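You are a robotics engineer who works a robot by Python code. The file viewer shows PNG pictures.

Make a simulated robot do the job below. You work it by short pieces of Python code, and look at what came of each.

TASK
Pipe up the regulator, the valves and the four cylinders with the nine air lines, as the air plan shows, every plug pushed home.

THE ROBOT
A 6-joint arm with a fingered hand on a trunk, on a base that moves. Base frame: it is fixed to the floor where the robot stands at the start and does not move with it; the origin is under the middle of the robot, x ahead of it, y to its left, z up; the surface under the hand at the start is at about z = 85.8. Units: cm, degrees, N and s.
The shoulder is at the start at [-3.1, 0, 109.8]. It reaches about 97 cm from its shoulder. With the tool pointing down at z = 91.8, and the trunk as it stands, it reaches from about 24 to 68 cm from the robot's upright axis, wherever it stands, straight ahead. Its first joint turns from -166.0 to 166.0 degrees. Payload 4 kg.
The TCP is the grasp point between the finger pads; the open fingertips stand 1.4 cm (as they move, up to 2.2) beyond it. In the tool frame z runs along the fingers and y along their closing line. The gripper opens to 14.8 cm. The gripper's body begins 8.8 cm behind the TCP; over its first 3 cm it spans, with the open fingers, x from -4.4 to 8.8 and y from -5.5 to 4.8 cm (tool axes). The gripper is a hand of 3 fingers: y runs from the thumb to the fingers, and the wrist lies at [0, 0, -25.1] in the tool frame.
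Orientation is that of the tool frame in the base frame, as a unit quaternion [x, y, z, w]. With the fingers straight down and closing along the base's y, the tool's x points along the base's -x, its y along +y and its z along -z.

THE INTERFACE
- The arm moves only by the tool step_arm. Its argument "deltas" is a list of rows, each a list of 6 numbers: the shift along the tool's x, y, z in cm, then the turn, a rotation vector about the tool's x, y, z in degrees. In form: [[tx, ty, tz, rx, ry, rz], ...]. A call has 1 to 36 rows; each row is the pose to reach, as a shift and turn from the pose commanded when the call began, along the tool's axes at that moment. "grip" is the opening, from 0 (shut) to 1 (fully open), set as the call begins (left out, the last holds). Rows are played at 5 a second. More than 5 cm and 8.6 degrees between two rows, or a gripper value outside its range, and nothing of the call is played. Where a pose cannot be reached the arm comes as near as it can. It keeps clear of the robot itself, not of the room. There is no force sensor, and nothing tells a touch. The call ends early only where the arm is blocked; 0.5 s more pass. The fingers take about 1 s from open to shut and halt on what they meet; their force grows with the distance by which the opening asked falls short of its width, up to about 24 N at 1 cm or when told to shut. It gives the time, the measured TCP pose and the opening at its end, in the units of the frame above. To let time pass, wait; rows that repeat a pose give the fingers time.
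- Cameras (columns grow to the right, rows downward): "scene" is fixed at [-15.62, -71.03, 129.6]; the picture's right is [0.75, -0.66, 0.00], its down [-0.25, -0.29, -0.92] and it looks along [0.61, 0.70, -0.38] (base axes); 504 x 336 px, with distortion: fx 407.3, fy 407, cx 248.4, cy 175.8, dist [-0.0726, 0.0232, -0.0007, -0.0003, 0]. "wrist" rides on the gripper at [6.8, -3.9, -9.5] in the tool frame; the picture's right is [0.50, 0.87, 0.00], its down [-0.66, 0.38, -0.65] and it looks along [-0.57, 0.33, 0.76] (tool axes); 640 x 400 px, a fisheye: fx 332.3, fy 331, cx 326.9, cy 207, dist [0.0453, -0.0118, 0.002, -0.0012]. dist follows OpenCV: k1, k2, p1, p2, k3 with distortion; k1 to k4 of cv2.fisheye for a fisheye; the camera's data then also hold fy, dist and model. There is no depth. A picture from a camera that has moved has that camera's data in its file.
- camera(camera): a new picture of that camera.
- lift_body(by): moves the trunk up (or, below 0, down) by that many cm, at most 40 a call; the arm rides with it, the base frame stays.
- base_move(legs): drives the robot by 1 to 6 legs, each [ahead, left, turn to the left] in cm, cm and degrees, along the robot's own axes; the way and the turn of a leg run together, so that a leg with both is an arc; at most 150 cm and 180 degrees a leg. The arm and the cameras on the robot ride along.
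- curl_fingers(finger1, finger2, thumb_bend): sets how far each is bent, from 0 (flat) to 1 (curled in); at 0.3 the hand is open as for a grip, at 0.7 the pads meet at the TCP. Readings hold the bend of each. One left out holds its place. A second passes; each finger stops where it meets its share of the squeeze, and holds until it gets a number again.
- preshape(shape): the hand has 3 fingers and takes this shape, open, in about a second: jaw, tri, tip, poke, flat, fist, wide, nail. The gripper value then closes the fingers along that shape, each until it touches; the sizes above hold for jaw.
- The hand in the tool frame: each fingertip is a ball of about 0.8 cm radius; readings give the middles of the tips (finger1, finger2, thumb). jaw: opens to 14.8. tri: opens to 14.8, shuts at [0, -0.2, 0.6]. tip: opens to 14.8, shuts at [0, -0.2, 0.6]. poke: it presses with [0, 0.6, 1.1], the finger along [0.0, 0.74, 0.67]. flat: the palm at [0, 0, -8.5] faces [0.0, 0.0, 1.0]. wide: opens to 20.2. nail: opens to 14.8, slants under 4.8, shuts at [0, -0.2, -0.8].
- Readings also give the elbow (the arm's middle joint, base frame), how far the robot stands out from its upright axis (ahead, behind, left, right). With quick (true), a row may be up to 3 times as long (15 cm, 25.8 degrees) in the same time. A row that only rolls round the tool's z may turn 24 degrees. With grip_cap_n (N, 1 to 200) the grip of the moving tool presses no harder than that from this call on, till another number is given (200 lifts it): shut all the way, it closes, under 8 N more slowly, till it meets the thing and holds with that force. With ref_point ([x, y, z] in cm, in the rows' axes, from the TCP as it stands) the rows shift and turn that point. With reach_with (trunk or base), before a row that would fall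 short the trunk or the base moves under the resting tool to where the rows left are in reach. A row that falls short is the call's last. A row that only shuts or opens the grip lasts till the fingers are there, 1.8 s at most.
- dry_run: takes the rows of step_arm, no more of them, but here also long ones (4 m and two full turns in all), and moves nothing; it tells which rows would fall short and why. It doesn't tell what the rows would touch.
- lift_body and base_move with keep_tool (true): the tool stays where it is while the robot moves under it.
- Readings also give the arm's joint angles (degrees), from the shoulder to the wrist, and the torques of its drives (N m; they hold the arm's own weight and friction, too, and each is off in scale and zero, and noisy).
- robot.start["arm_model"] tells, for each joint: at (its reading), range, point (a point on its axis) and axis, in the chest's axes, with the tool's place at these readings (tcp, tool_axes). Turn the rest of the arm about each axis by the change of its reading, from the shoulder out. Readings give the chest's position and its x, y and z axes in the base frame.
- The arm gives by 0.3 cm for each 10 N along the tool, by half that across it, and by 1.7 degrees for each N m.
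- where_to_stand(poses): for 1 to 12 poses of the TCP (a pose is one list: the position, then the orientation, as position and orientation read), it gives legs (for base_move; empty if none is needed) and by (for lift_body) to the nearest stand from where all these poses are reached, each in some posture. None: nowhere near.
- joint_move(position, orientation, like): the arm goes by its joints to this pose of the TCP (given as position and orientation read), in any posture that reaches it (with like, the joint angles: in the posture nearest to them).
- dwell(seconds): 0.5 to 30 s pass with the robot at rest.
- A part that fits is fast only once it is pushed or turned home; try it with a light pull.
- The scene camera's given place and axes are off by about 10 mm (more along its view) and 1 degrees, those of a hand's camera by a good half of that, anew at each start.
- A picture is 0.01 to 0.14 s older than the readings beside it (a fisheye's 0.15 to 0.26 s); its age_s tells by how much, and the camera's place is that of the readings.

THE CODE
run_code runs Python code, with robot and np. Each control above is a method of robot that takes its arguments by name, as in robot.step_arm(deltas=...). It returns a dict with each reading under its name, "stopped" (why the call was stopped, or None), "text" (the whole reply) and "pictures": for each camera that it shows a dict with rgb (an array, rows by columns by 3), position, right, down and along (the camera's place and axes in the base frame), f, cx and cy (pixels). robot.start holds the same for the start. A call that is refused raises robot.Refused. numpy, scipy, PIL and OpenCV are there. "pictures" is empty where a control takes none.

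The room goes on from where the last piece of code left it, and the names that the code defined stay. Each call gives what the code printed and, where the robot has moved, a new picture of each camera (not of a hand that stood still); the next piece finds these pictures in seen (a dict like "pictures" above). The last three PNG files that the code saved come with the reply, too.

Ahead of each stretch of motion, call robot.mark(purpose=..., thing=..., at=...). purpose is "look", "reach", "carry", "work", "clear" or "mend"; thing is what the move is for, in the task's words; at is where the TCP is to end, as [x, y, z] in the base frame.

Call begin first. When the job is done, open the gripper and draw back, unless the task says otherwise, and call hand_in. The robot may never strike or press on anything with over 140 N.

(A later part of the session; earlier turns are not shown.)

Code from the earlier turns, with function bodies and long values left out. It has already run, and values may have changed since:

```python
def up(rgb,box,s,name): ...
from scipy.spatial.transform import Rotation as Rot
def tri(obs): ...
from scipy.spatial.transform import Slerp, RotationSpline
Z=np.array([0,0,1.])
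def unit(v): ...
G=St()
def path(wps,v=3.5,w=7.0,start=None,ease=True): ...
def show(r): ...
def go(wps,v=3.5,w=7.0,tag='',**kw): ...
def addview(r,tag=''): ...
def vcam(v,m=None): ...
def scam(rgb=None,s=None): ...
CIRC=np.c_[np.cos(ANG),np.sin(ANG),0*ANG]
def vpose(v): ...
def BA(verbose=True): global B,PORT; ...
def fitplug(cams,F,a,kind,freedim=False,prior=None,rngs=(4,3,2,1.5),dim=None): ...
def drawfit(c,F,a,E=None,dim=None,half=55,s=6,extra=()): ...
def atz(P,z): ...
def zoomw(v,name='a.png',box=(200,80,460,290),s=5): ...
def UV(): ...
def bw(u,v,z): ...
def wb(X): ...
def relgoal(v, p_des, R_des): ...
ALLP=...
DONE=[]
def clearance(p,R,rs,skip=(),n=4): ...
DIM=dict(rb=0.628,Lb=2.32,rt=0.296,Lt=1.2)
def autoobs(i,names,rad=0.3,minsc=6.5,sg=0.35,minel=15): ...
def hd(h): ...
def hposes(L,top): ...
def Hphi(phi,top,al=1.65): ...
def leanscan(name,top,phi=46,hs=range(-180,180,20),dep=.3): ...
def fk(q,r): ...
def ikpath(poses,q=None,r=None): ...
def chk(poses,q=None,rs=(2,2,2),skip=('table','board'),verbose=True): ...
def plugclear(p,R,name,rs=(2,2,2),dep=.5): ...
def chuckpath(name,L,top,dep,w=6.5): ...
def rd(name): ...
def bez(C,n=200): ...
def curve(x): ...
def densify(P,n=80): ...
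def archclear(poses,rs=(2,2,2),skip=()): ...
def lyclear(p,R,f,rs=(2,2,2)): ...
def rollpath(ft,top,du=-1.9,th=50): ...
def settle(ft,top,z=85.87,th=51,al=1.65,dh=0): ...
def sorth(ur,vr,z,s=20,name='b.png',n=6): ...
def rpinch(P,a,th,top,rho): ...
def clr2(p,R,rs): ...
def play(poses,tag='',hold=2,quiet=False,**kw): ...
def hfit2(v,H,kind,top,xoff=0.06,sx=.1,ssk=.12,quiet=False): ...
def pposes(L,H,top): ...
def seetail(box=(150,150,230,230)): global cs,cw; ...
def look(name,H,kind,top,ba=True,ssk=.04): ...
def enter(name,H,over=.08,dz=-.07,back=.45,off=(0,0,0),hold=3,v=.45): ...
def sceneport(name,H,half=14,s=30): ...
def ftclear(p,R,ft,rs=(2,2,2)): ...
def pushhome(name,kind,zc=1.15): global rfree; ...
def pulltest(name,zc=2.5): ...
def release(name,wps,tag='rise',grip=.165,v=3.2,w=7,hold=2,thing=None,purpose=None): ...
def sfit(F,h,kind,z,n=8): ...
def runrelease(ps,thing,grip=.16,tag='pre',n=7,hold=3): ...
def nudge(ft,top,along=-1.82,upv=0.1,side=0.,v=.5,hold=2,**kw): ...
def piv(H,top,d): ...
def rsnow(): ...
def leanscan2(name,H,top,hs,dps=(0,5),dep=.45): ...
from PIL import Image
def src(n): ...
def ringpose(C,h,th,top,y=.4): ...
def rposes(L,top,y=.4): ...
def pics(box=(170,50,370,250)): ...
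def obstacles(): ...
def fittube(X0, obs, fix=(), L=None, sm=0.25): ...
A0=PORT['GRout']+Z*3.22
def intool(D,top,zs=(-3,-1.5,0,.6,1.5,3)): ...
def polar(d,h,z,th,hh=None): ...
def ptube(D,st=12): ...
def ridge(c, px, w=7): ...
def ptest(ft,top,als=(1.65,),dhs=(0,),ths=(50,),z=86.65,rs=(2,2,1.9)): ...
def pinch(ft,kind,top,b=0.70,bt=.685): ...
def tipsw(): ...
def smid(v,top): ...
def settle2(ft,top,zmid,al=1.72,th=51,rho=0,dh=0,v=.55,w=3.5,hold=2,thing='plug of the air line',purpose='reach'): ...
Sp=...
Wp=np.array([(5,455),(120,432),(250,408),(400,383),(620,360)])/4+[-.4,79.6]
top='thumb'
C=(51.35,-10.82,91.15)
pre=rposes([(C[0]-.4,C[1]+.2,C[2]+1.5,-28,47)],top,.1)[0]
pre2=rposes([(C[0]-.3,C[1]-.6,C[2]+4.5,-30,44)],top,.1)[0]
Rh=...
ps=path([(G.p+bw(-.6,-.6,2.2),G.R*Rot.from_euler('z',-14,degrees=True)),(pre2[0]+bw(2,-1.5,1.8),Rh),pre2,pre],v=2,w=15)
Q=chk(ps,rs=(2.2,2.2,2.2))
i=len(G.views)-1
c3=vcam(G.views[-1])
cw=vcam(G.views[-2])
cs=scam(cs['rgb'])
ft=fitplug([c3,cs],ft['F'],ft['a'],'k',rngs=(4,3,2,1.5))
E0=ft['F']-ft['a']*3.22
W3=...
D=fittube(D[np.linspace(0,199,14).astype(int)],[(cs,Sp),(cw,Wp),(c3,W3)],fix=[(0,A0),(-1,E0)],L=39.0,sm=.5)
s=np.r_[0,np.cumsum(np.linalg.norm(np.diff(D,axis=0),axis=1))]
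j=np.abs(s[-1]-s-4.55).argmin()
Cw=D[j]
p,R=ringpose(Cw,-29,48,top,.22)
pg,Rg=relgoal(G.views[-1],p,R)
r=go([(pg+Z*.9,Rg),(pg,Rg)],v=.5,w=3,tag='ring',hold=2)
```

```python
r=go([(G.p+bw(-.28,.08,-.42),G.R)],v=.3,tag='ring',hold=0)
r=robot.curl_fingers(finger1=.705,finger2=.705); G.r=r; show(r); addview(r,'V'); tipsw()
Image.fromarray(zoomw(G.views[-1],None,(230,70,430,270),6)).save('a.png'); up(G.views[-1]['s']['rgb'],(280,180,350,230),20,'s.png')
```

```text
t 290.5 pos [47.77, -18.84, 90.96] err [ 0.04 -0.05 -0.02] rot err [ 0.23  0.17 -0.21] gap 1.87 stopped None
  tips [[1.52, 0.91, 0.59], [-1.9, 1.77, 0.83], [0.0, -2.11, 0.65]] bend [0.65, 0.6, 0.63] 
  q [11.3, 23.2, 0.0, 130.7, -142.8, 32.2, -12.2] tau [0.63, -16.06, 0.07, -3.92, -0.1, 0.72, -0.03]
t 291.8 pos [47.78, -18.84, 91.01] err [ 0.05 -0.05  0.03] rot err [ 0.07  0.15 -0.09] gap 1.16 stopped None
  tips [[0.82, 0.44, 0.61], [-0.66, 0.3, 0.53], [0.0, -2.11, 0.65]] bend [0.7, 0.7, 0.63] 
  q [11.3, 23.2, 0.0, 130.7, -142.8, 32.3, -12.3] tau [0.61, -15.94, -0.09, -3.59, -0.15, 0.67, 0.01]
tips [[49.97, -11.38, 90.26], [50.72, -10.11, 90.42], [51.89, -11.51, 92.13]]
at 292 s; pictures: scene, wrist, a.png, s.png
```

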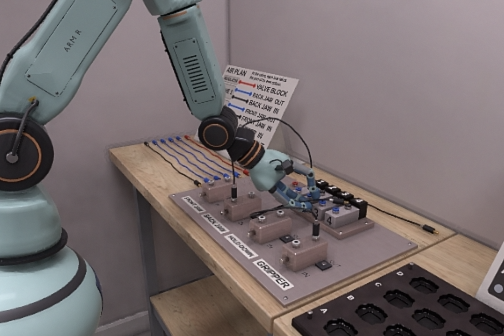

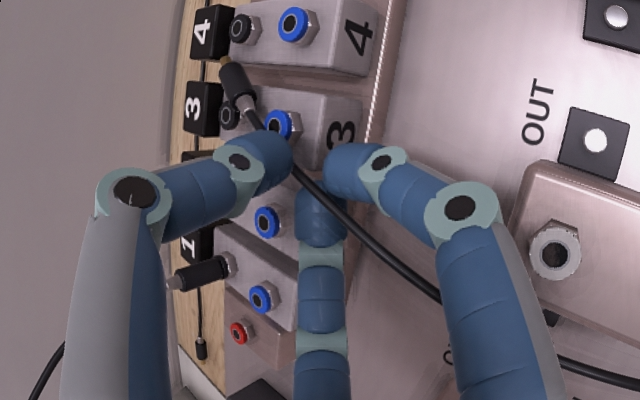

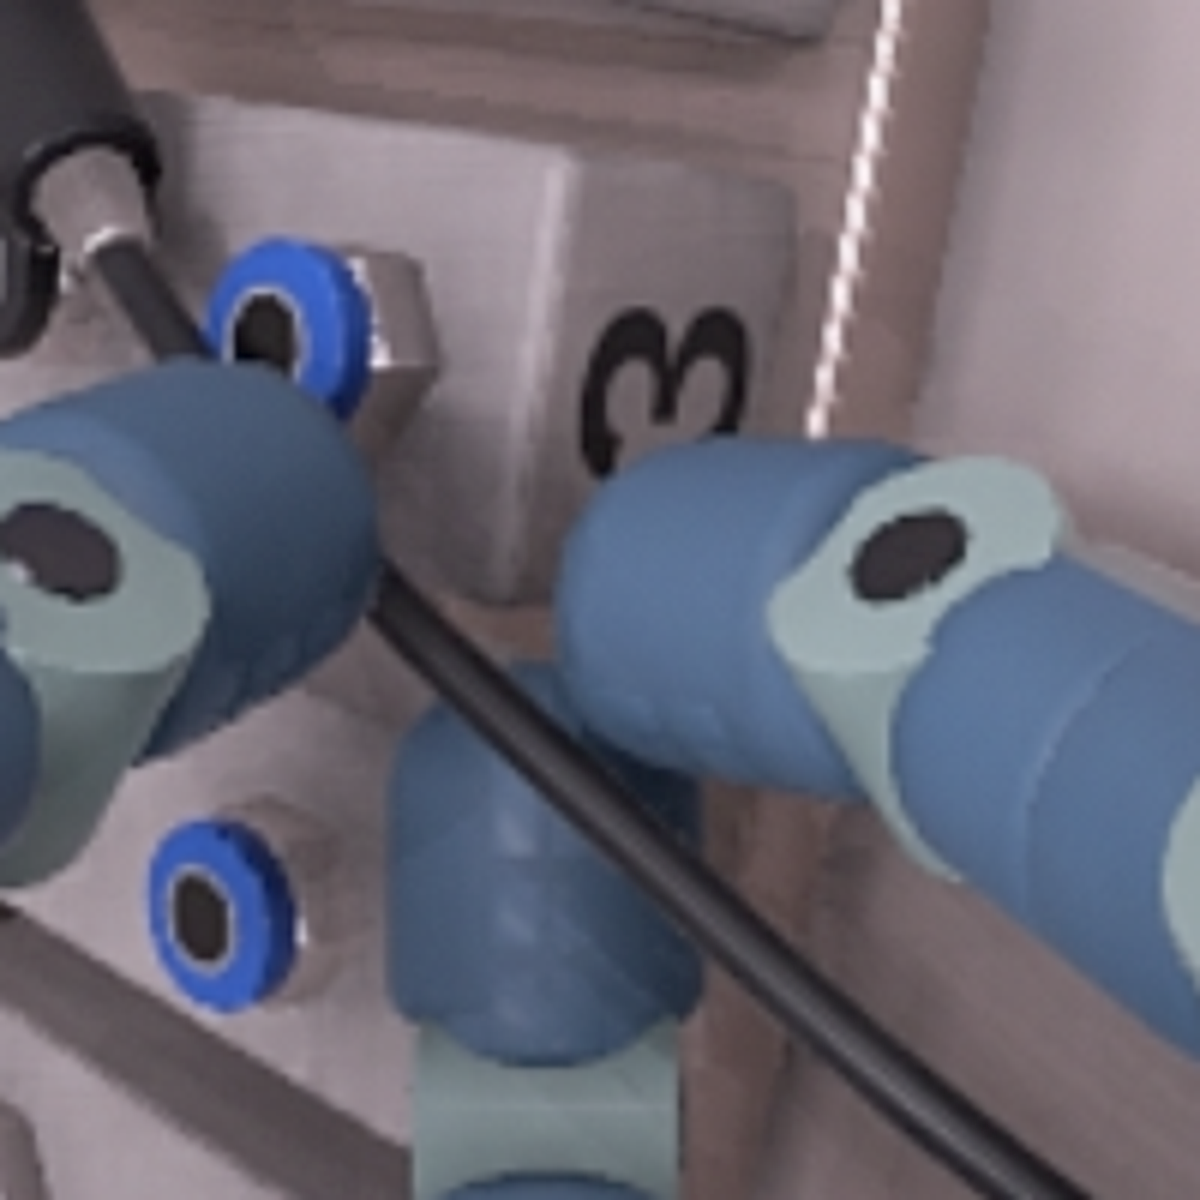

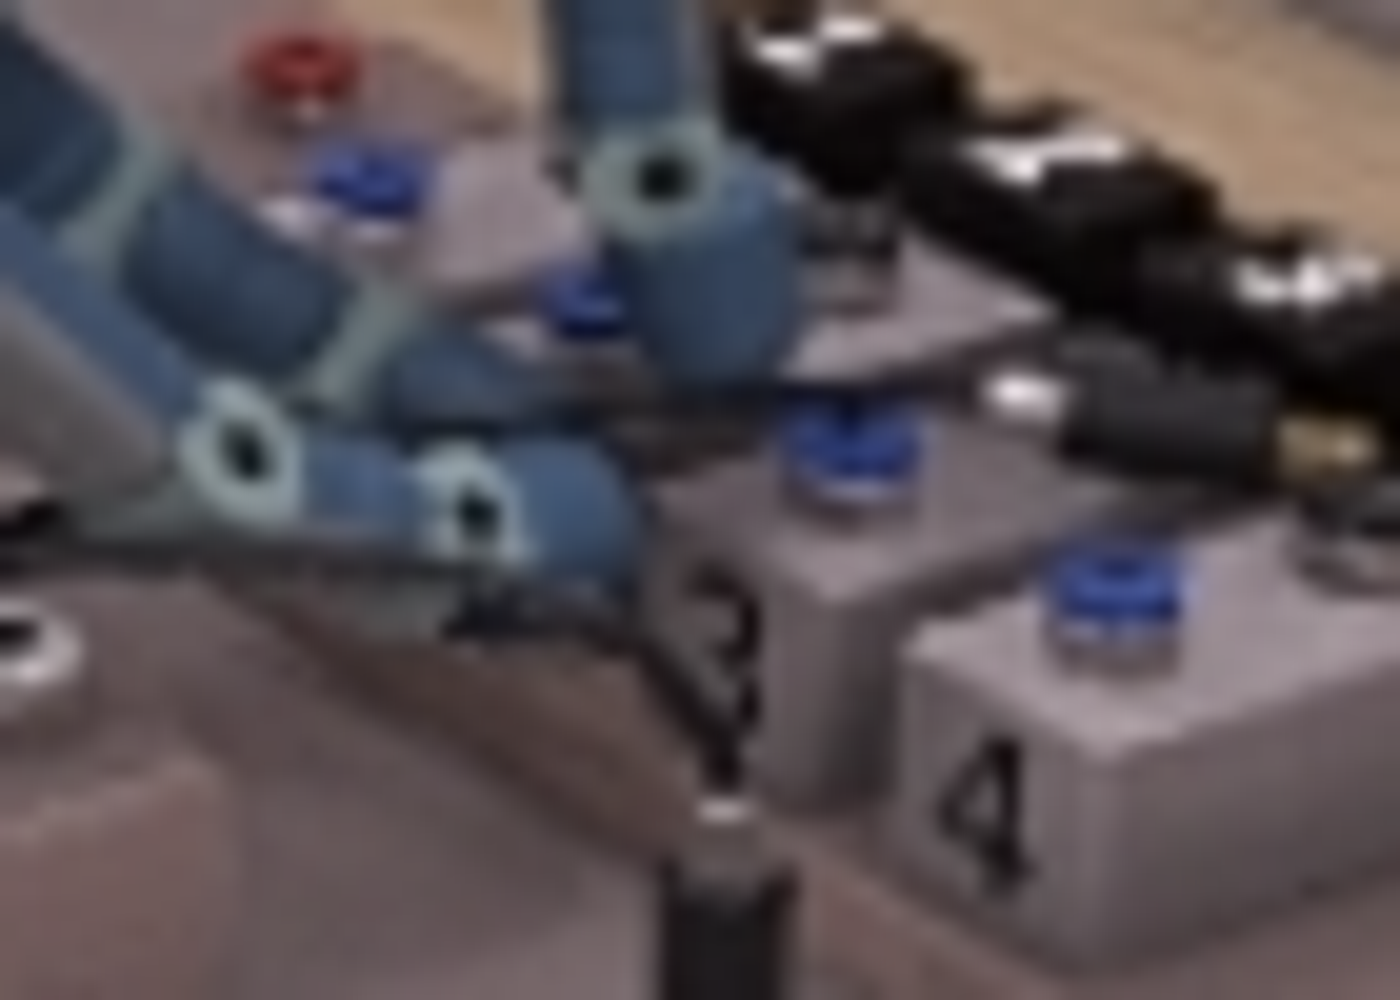

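```python
r=robot.curl_fingers(thumb_bend=.705); G.r=r; show(r); addview(r,'clamp'); tipsw()
Image.fromarray(zoomw(G.views[-1],None,(200,40,430,270),5)).save('a.png'); up(G.views[-1]['s']['rgb'],(280,180,350,230),20,'s.png')
```

```text
t 292.9 pos [47.76, -18.84, 91.0] err [ 0.03 -0.05  0.02] rot err [ 0.07  0.15 -0.09] gap 0.17 stopped None
  tips [[0.82, 0.44, 0.61], [-0.62, 0.54, 0.74], [0.02, -1.1, 0.68]] bend [0.7, 0.69, 0.7] 
  q [11.3, 23.2, 0.0, 130.7, -142.8, 32.3, -12.2] tau [0.63, -16.09, -0.17, -3.78, -0.16, 0.61, 0.01]
tips [[49.97, -11.39, 90.26], [50.69, -10.14, 90.09], [51.3, -11.21, 91.35]]
at 293 s; pictures: scene, wrist, a.png, s.png
```

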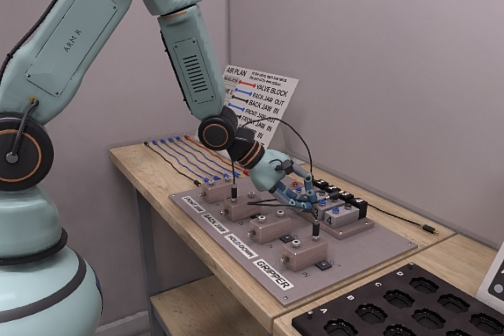

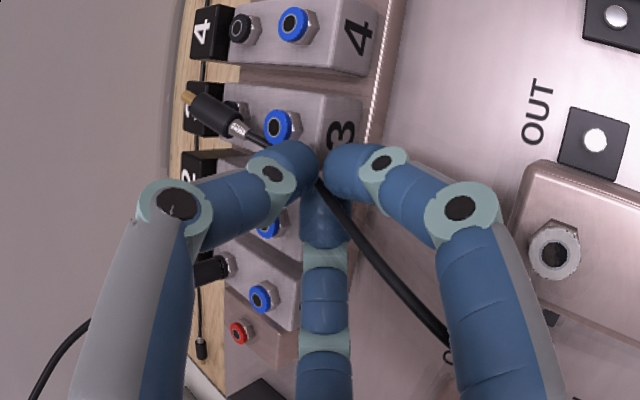

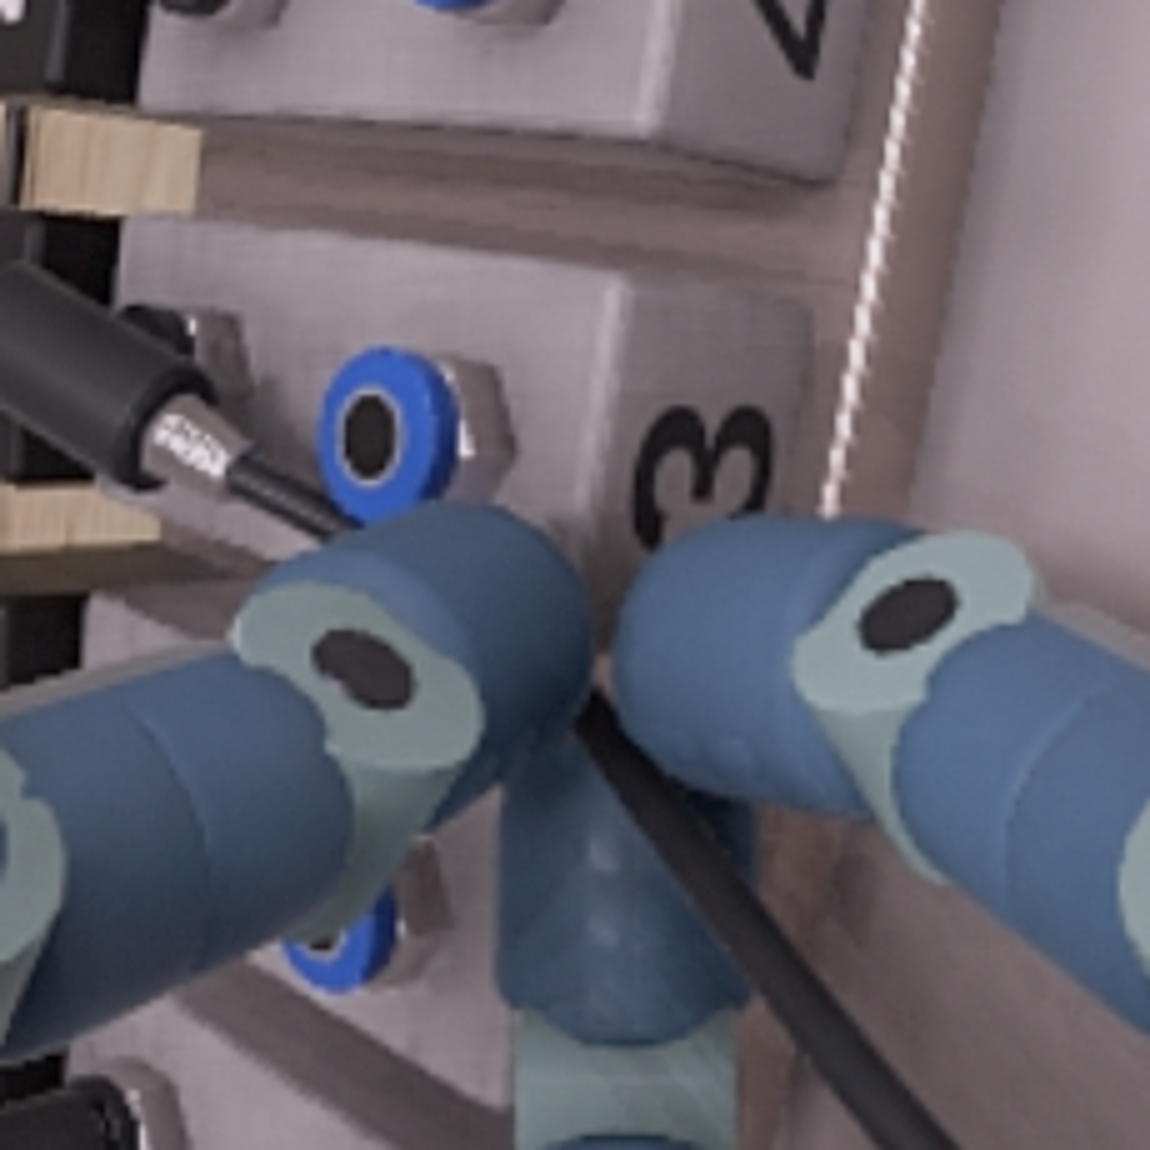

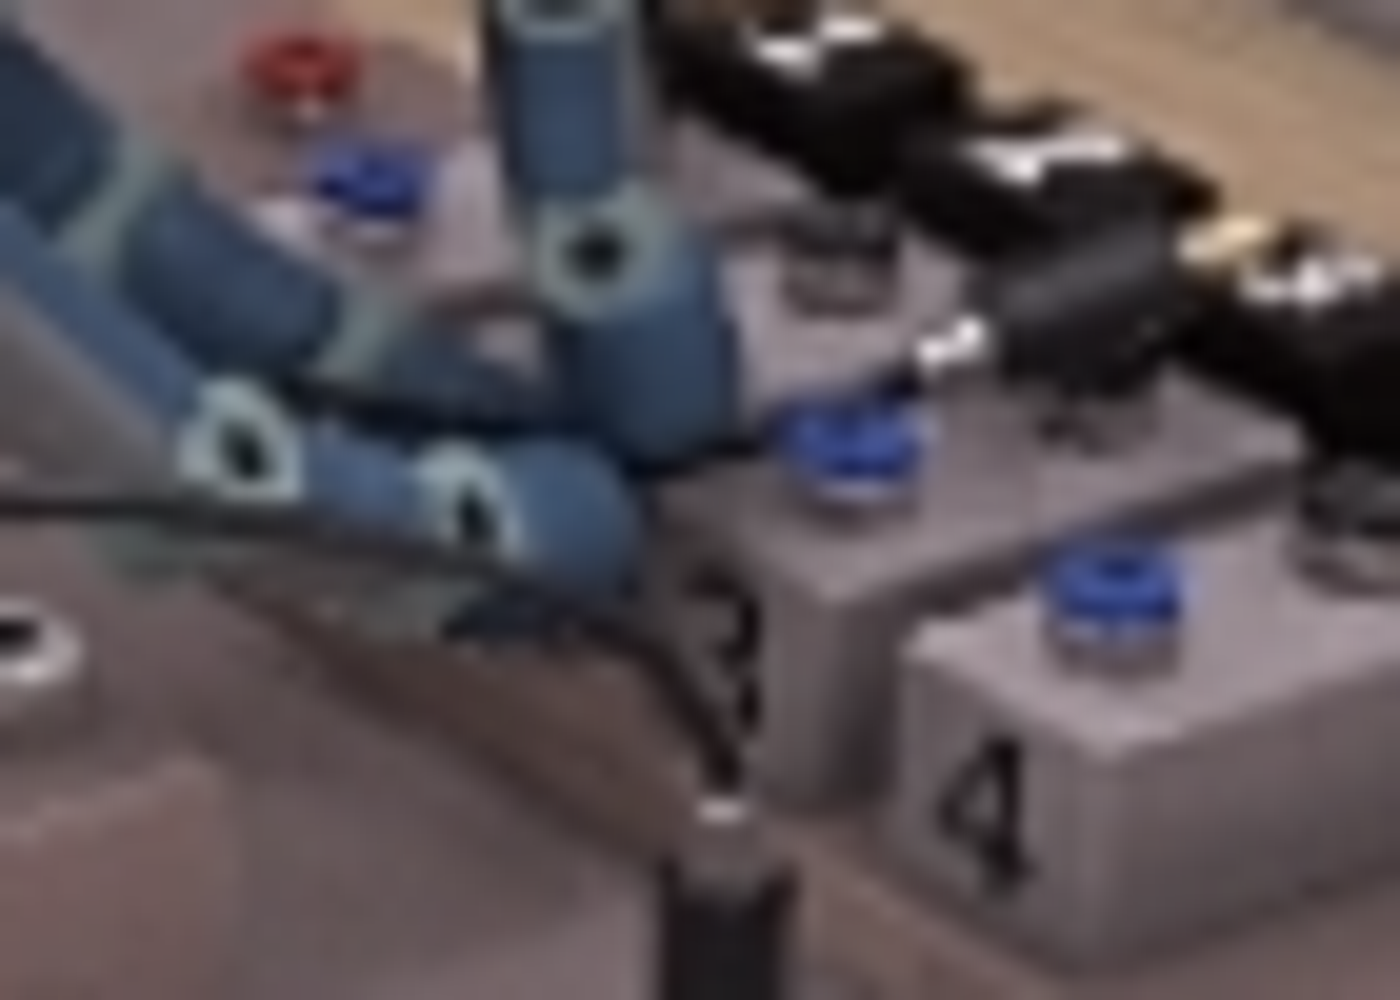

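```python
ps=path(rposes([(50.7,-10.9,94.5,-30,46),(52.5,-11.5,100,-40,22)],top,0),v=1.5,w=5); Q=chk(ps,rs=(1.4,1.4,1.4)); print(archclear(ps),np.round(Q[::2,:7]))
robot.mark(purpose='carry',thing='black air line from GRIPPER OUT to valve 3',at=ps[-1][0].tolist())
r=play(ps,tag='lift',hold=4); pics((220,100,380,250))
```

```text
rows 9 end q [  16.   16.    0.  104.  -17.   34. -133.] min margin [148.  96.  99.  16.  23.  81.  39.] min q6 16 max step 31 err 0.01 clear ((0.56, 'f2.2', 'V2'), 0)
[(3.4, 'palm', 'K1', 0)] [[  11.   22.    0.  131. -141.   31.  -14.]
 [  12.   17.    0.  129. -132.   25.  -24.]
 [  13.   14.    0.  122.  -83.   16.  -71.]
 [  15.   14.    0.  112.  -32.   24. -120.]
 [  16.   16.    0.  104.  -17.   34. -133.]]
t 295.8 pos [49.76, -19.97, 100.53] err [ 0.04 -0.09 -0.03] rot err [-0.11  0.04 -0.2 ] gap 0.09 stopped None
  tips [[0.72, 0.36, 0.54], [-0.62, 0.54, 0.74], [-0.01, -0.98, 0.65]] bend [0.7, 0.69, 0.7] 
  q [16.1, 16.1, 0.0, 103.7, -17.5, 34.7, -132.7] tau [0.6, -17.72, -0.13, -6.64, -0.33, -0.4, 0.02]
at 296 s; pictures: scene, wrist, w.png, s.png
```

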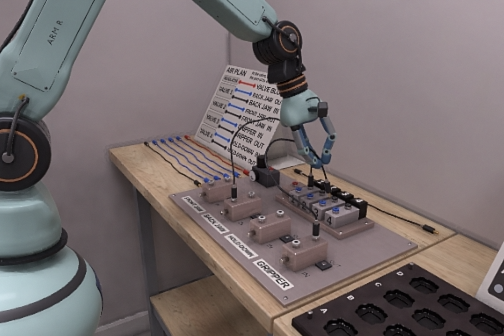

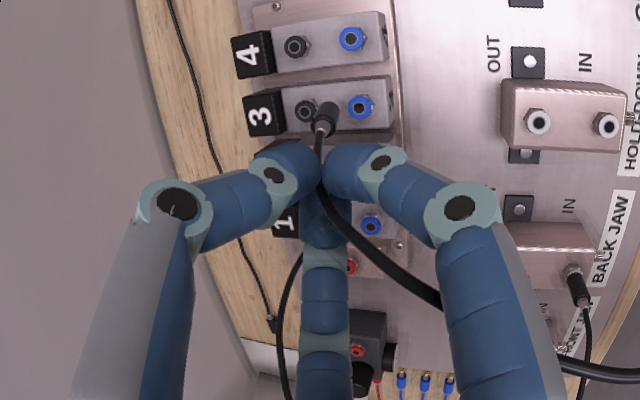

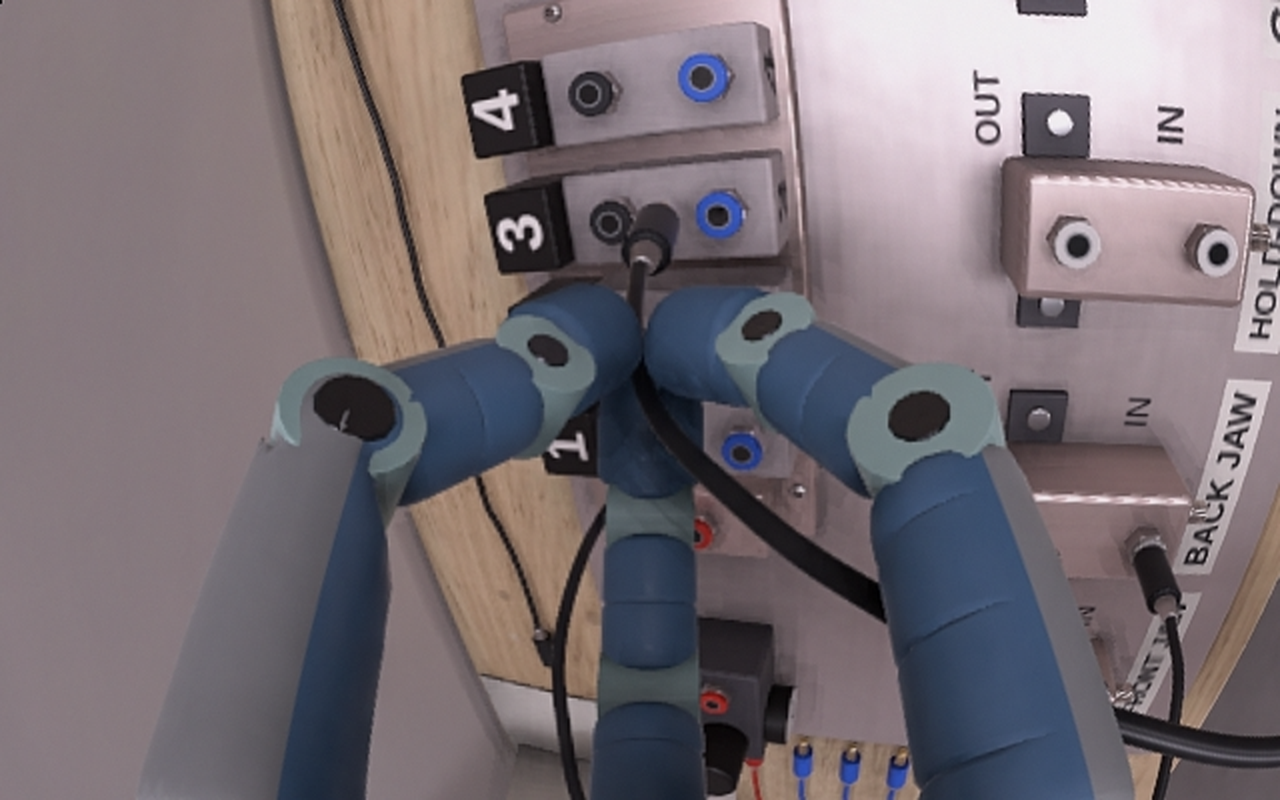

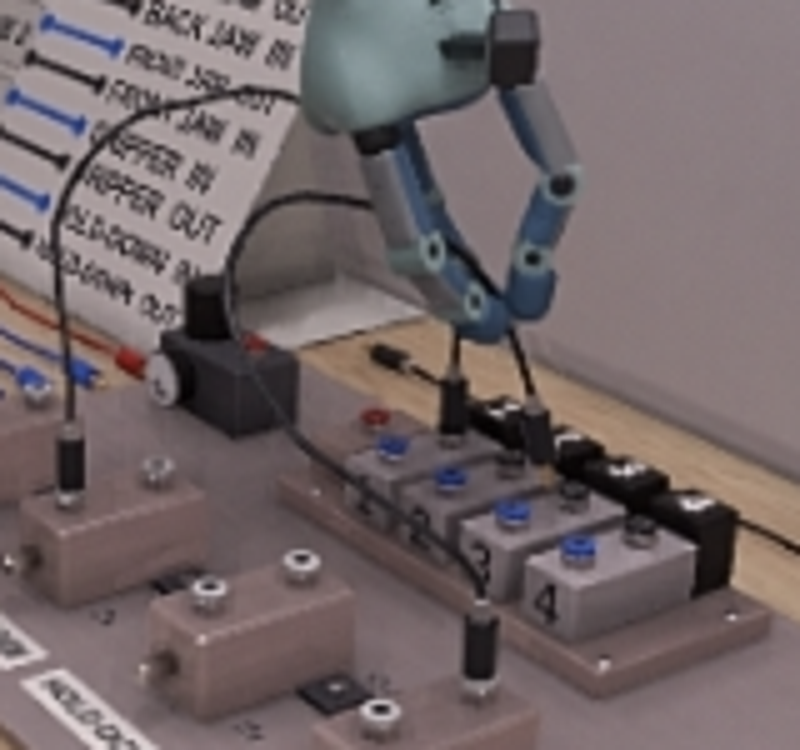

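```python
def savg(n=8): return scam(np.mean([robot.camera(camera='scene')['pictures']['scene']['rgb'] for _ in range(n)],0).astype(np.uint8))
def look2(name,f0,kind,ba=True,prior=None,rngs=(3,2,1.5)):
    i=len(G.views)-1
    if ba: t=autoobs(i,[k for k in ALLP if k not in DONE],.25,minel=12); BA(False); Image.fromarray(t).save('c.png')
    c=vcam(G.views[i]); cs=savg(); f=fitplug([c,cs],f0['F'],f0['a'],kind,rngs=rngs,prior=prior); T=f['F']+f['a']*DIM['Lt']
    print('tip-port',wb(T-PORT[name]),'axis',wb(f['a']),'tilt %.1f'%np.degrees(np.arccos(-f['a'][2])),f['n'],'rms %.2f'%f['rms'],'sd',f['sd'])
    ex=[PORT[name]+CIRC[j]*.3 for j in range(0,36,4)]
    Image.fromarray(np.hstack([drawfit(c,f['F'],f['a'],f['E'][0],None,32,13,extra=ex),drawfit(cs,f['F'],f['a'],f['E'][1],None,16,26,extra=ex)])).save('a.png'); return f
i=len(G.views)-1; autoobs(i,[k for k in ALLP if k not in DONE],.25,minel=12); BA(False); U,V=UV()
c=vcam(G.views[-1]); cs=savg()
Ec,e1=tri([(c,np.array([639,266])/2-.25),(cs,np.array([532,398])/5+[219.6,99.6])]); Fc,e2=tri([(c,np.array([657,222])/2-.25),(cs,np.array([543,462])/5+[219.6,99.6])]); print(wb(Ec),e1,wb(Fc),e2,np.linalg.norm(Fc-Ec))
f=look2('v3k',dict(F=Fc,a=unit(Fc-Ec)),'k',ba=False)
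```

```text
[ 54.03 -12.43  96.02] [0.021499646567185803, 0.021499646567183173] [ 54.51 -12.91  93.06] [0.033325753722435465, 0.03332575372244149] 3.0306921114719083
tip-port [-2.21 -0.43  1.1 ] axis [ 0.19 -0.1  -0.98] tilt 12.4 [34, 23] rms 0.84 sd [0.01 0.01 0.04 0.01 0.01]
at 296 s; pictures: a.png
```

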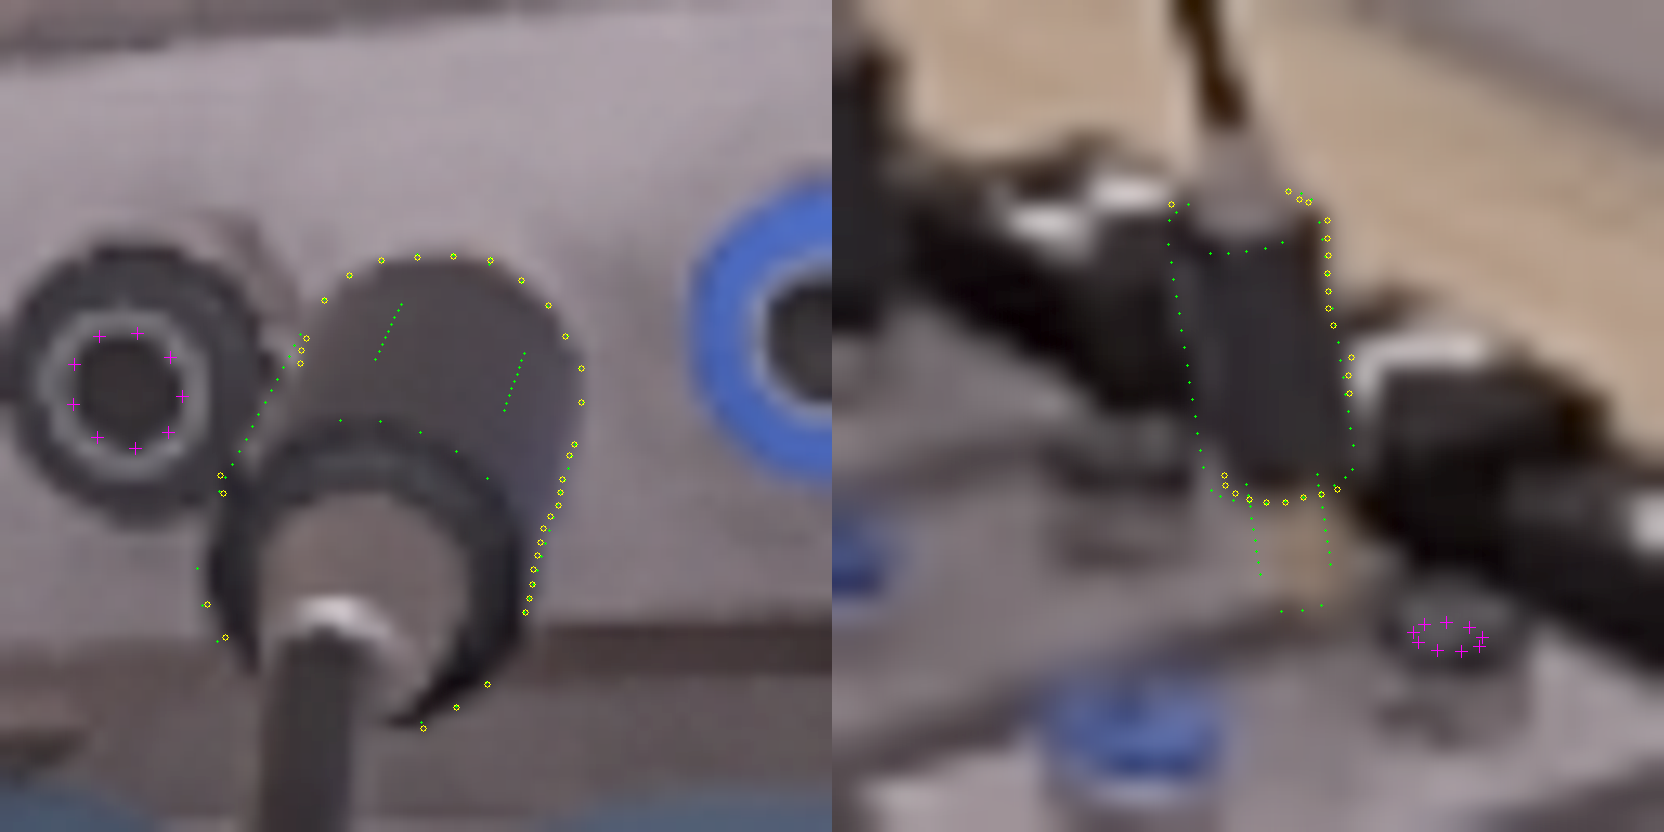

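```python
def upright(f,name,h,gain=1.0,off=(0,0,0)):
    p,R=vpose(G.views[-1]); T=f['F']+f['a']*DIM['Lt']; ax=np.cross(f['a'],-Z); dR=Rot.from_rotvec(unit(ax)*np.arcsin(np.linalg.norm(ax))*gain)
    Tn=PORT[name]+Z*h+bw(*off); pg,Rg=relgoal(G.views[-1],Tn+dR.apply(p-T),dR*R); a=dR.apply(f['a'])
    return (pg,Rg),dict(F=Tn-a*DIM['Lt'],a=a)
g,f0=upright(f,'v3k',.8,1.1); ps=path([g],v=1.0,w=3); Q=chk(ps,rs=(1.4,1.4,1.4)); print(archclear(ps))
robot.mark(purpose='carry',thing='black air line from GRIPPER OUT to valve 3',at=g[0].tolist())
r=play(ps,tag='hover v3k',hold=3); f=look2('v3k',f0,'k',rngs=(5,3,2,1.5))
```

```text
rows 6 end q [  19.   28.    0.   80.   -4.   57. -147.] min margin [145.  90.  99.  45. 149.  58.  25.] min q6 37 max step 5 err 0.02 clear ((7.12, 'f2.1', 'P_v1k'), 3)
[(3.2, 'f2.0', 'K1', 3)]
t 297.6 pos [53.6, -21.18, 100.71] err [-0.   -0.05  0.04] rot err [0.11 0.12 0.29] gap 0.1 stopped None
  tips [[0.72, 0.36, 0.54], [-0.62, 0.54, 0.74], [-0.01, -0.98, 0.65]] bend [0.7, 0.69, 0.7] 
  q [18.7, 28.1, 0.0, 80.4, -4.4, 57.3, -147.3] tau [1.05, -21.62, 0.08, -7.03, -0.24, -0.3, 0.05]
tip-port [-0.3  -0.35  0.69] axis [-0.12 -0.12 -0.99] tilt 9.5 [9, 6] rms 0.69 sd [0.02 0.02 0.05 0.02 0.01]
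at 298 s; pictures: scene, wrist, c.png, a.png
```

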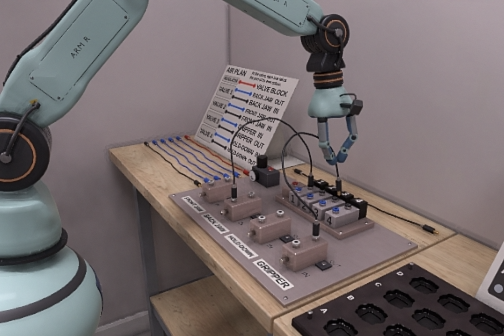

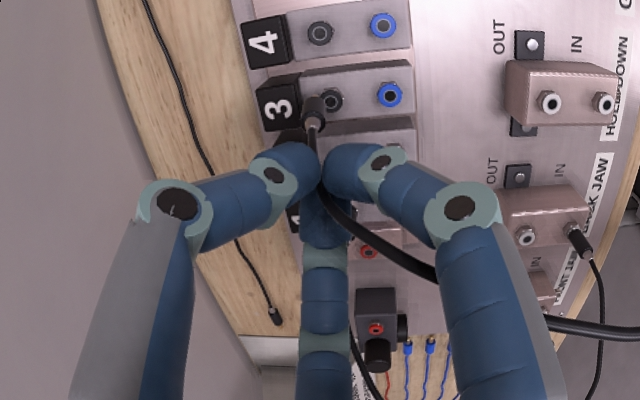

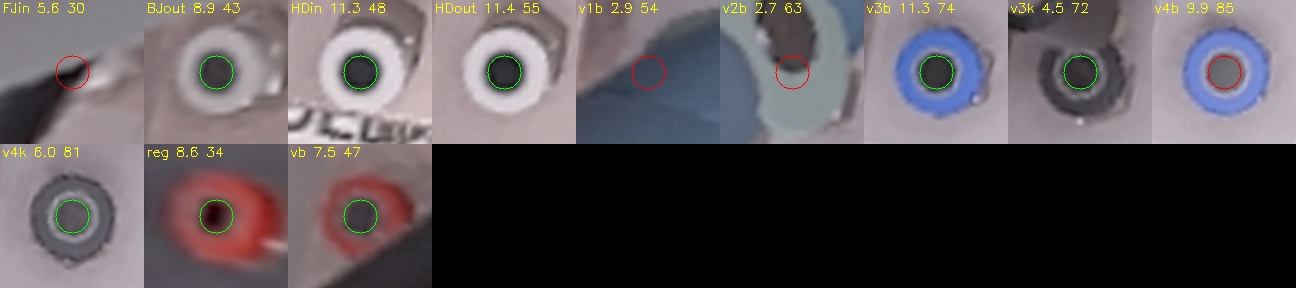

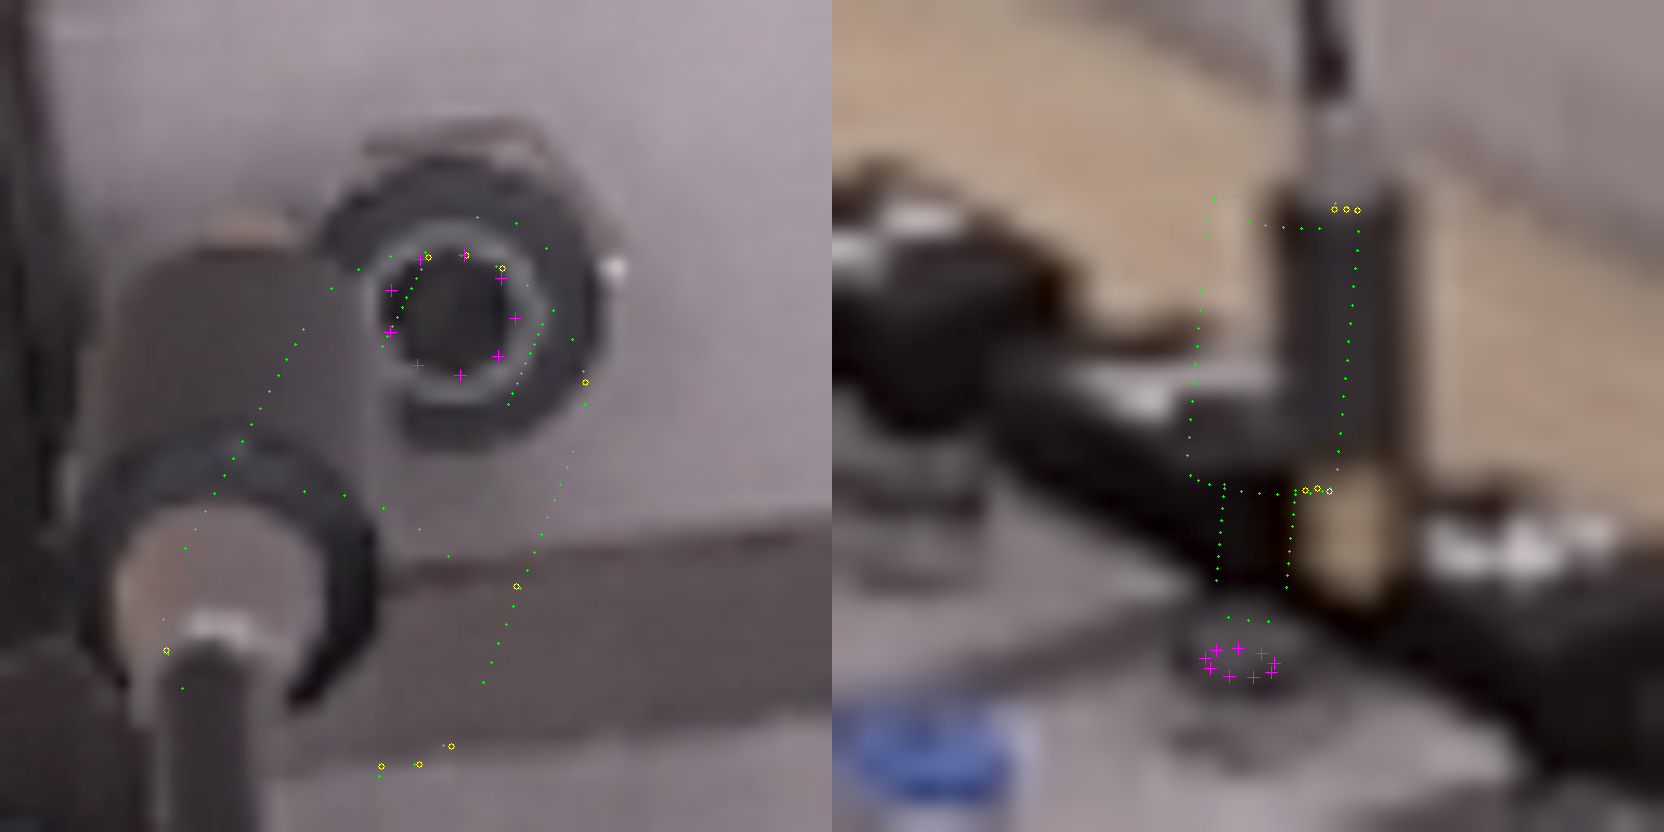

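```python
def look2(name,f0,kind,ba=True,span=1.0):
    i=len(G.views)-1
    if ba: t=autoobs(i,[k for k in ALLP if k not in DONE],.25,minel=12); BA(False); Image.fromarray(t).save('c.png')
    c=vcam(G.views[i]); cs=savg(); best=None
    offs=[(0,0)]+[(r_*span*np.cos(t),r_*span*np.sin(t)) for r_ in (.45,1.) for t in np.arange(0,6.28,6.2832/(6 if r_<1 else 10))]
    for du,dv in offs:
        d=bw(du,dv,0); f=fitplug([c,cs],f0['F']+d,unit(f0['a']+d*.1),kind,rngs=(4,3,2,1.5)); sc=sum(f['n'])/(.4+f['rms'])
        if best is None or sc>best[0]: best=(sc,f)
        if sum(f['n'])>=55 and f['rms']<.9: break
    f=best[1]; T=f['F']+f['a']*DIM['Lt']
    print('tip-port',wb(T-PORT[name]),'axis',wb(f['a']),'tilt %.1f'%np.degrees(np.arccos(-f['a'][2])),f['n'],'rms %.2f'%f['rms'])
    ex=[PORT[name]+CIRC[j]*.3 for j in range(0,36,4)]
    Image.fromarray(np.hstack([drawfit(c,f['F'],f['a'],f['E'][0],None,32,13,extra=ex),drawfit(cs,f['F'],f['a'],f['E'][1],None,16,26,extra=ex)])).save('a.png'); return f
f=look2('v3k',f0,'k',ba=False)
```

```text
code13:14: RuntimeWarning: invalid value encountered in sqrt
  sa=r/D; ca=np.sqrt(1-sa*sa)
tip-port [-0.24 -0.46  1.25] axis [ 0.09  0.2  -0.98] tilt 12.7 [39, 16] rms 0.48
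at 298 s; pictures: a.png
```

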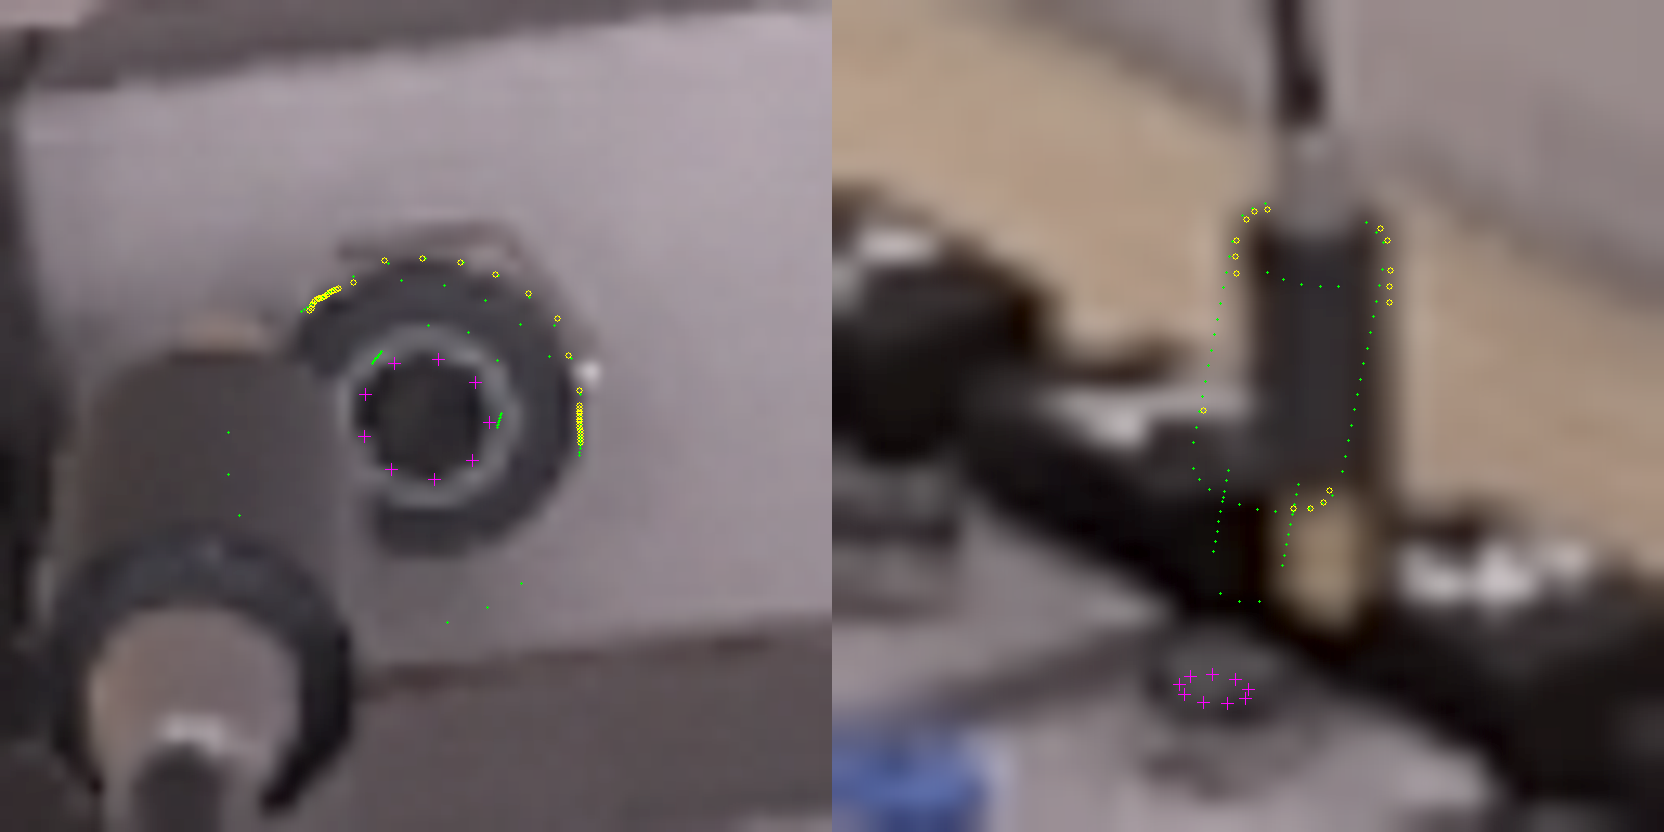

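```python
def two(bw_,bs_,sw=14,ss=28):
    cs=savg(); a=np.array(Image.fromarray(G.views[-1]['w']['rgb']).crop(bw_).resize(((bw_[2]-bw_[0])*sw,(bw_[3]-bw_[1])*sw),Image.BICUBIC)); b=np.array(Image.fromarray(cs['rgb']).crop(bs_).resize(((bs_[2]-bs_[0])*ss,(bs_[3]-bs_[1])*ss),Image.BICUBIC))
    a=(255*(a/255.)**.75).astype(np.uint8); b=(255*(b/255.)**.75).astype(np.uint8)
    Image.fromarray(np.hstack([a,b])).save('a.png'); G.two=(vcam(G.views[-1]),cs,bw_,bs_,sw,ss,a.shape[1])
def t2(pw,ps):
    c,cs,bw_,bs_,sw,ss,W=G.two; X,e=tri([(c,(np.array(pw)+.5)/sw-.5+bw_[:2]),(cs,(np.array(ps)-[W,0]+.5)/ss-.5+bs_[:2])]); print('pt',wb(X),'miss %.2f'%sum(e)); return X
two((290,80,354,144),(320,172,352,204))
```

```text
at 298 s; pictures: a.png
```

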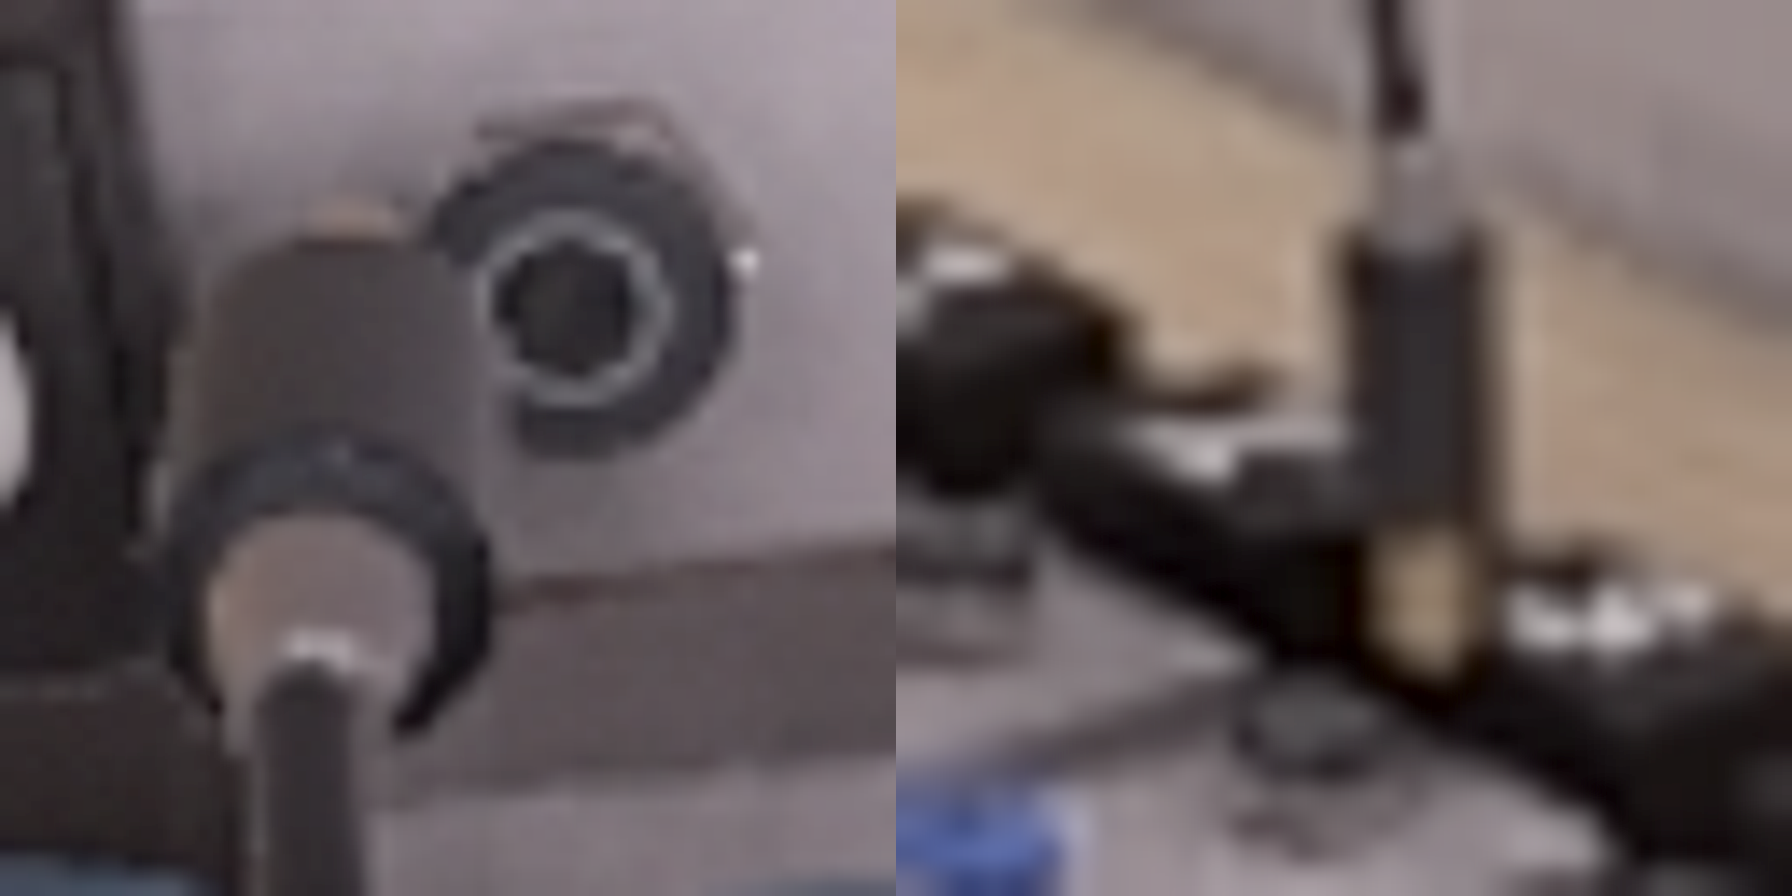

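```python
Rr=t2((328,598),(1413,250)); T=t2((352,262),(1436,672)); Pp=t2((573,306),(1312,715)); a=unit(T-Rr)
print('len',np.linalg.norm(T-Rr),'axis',wb(a),'tip-port',wb(T-Pp),'port err',wb(Pp-PORT['v3k']))
f=fitplug([G.two[0],G.two[1]],T-a*1.2,a,'k',rngs=(1.5,1.2)); print(wb(f['F']+f['a']*1.2-PORT['v3k']),wb(f['a']),f['n'],f['rms'])
```

```text
pt [ 57.34 -12.79  95.14] miss 0.01
pt [ 57.72 -13.07  91.51] miss 0.05
pt [ 56.85 -12.64  91.18] miss 0.01
len 3.6529318924583896 axis [ 0.1  -0.08 -0.99] tip-port [ 0.87 -0.42  0.34] port err [-0.06 -0.09  0.29]
[ 0.92 -0.39  0.73] [ 0.14 -0.03 -0.99] [11, 31] 0.5543494016078266
at 298 s; pictures: none, as the robot has not moved
```

```python
p,R=vpose(G.views[-1]); ring=p+R.apply([0,0,.62]); print('ring',wb(ring-PORT['v3k']),'ring->tip',wb(T-ring))
dR=Rot.from_rotvec(unit(np.cross(hd(-30),-Z))*np.radians(15)); Rn=dR*R; rn=atz(PORT['v3k']-hd(-30)*.15,ring[2]+.1)
g=relgoal(G.views[-1],rn-Rn.apply([0,0,.62]),Rn); ps=path([g],v=1.0,w=3.2); Q=chk(ps,rs=(1.4,1.4,1.4)); print(archclear(ps),clearance(*g,(1.4,1.4,1.4),n=2))
r=play(ps,tag='hover v3k',hold=3)
i=len(G.views)-1; autoobs(i,[k for k in ALLP if k not in DONE],.25,minel=12); BA(False); two((290,80,354,144),(318,172,350,204))
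```

```text
ring [-0.47  0.59  9.12] ring->tip [ 1.28 -1.11 -8.5 ]
rows 6 end q [  21.   40.    0.   59.    2.   81. -153.] min margin [143.  78.  99.  57. 160.  34.  19.] min q6 60 max step 5 err 0.02 clear ((7.2, 'wrist', 'wall'), 5)
[(3.6, 'f2.0', 'K1', 0)] [(7.2, 'wrist', 'wall'), (7.94, 'f2.1', 'P_v1k')]
t 299.6 pos [53.95, -21.79, 100.82] err [-0.03  0.01  0.04] rot err [-0.21  0.21  0.01] gap 0.1 stopped None
  tips [[0.72, 0.36, 0.54], [-0.62, 0.54, 0.74], [-0.01, -0.98, 0.65]] bend [0.7, 0.69, 0.7] 
  q [21.3, 39.6, 0.0, 59.1, 1.5, 80.8, -153.1] tau [1.29, -24.55, -0.21, -7.12, -0.12, 0.06, 0.02]
at 300 s; pictures: scene, wrist, a.png
```

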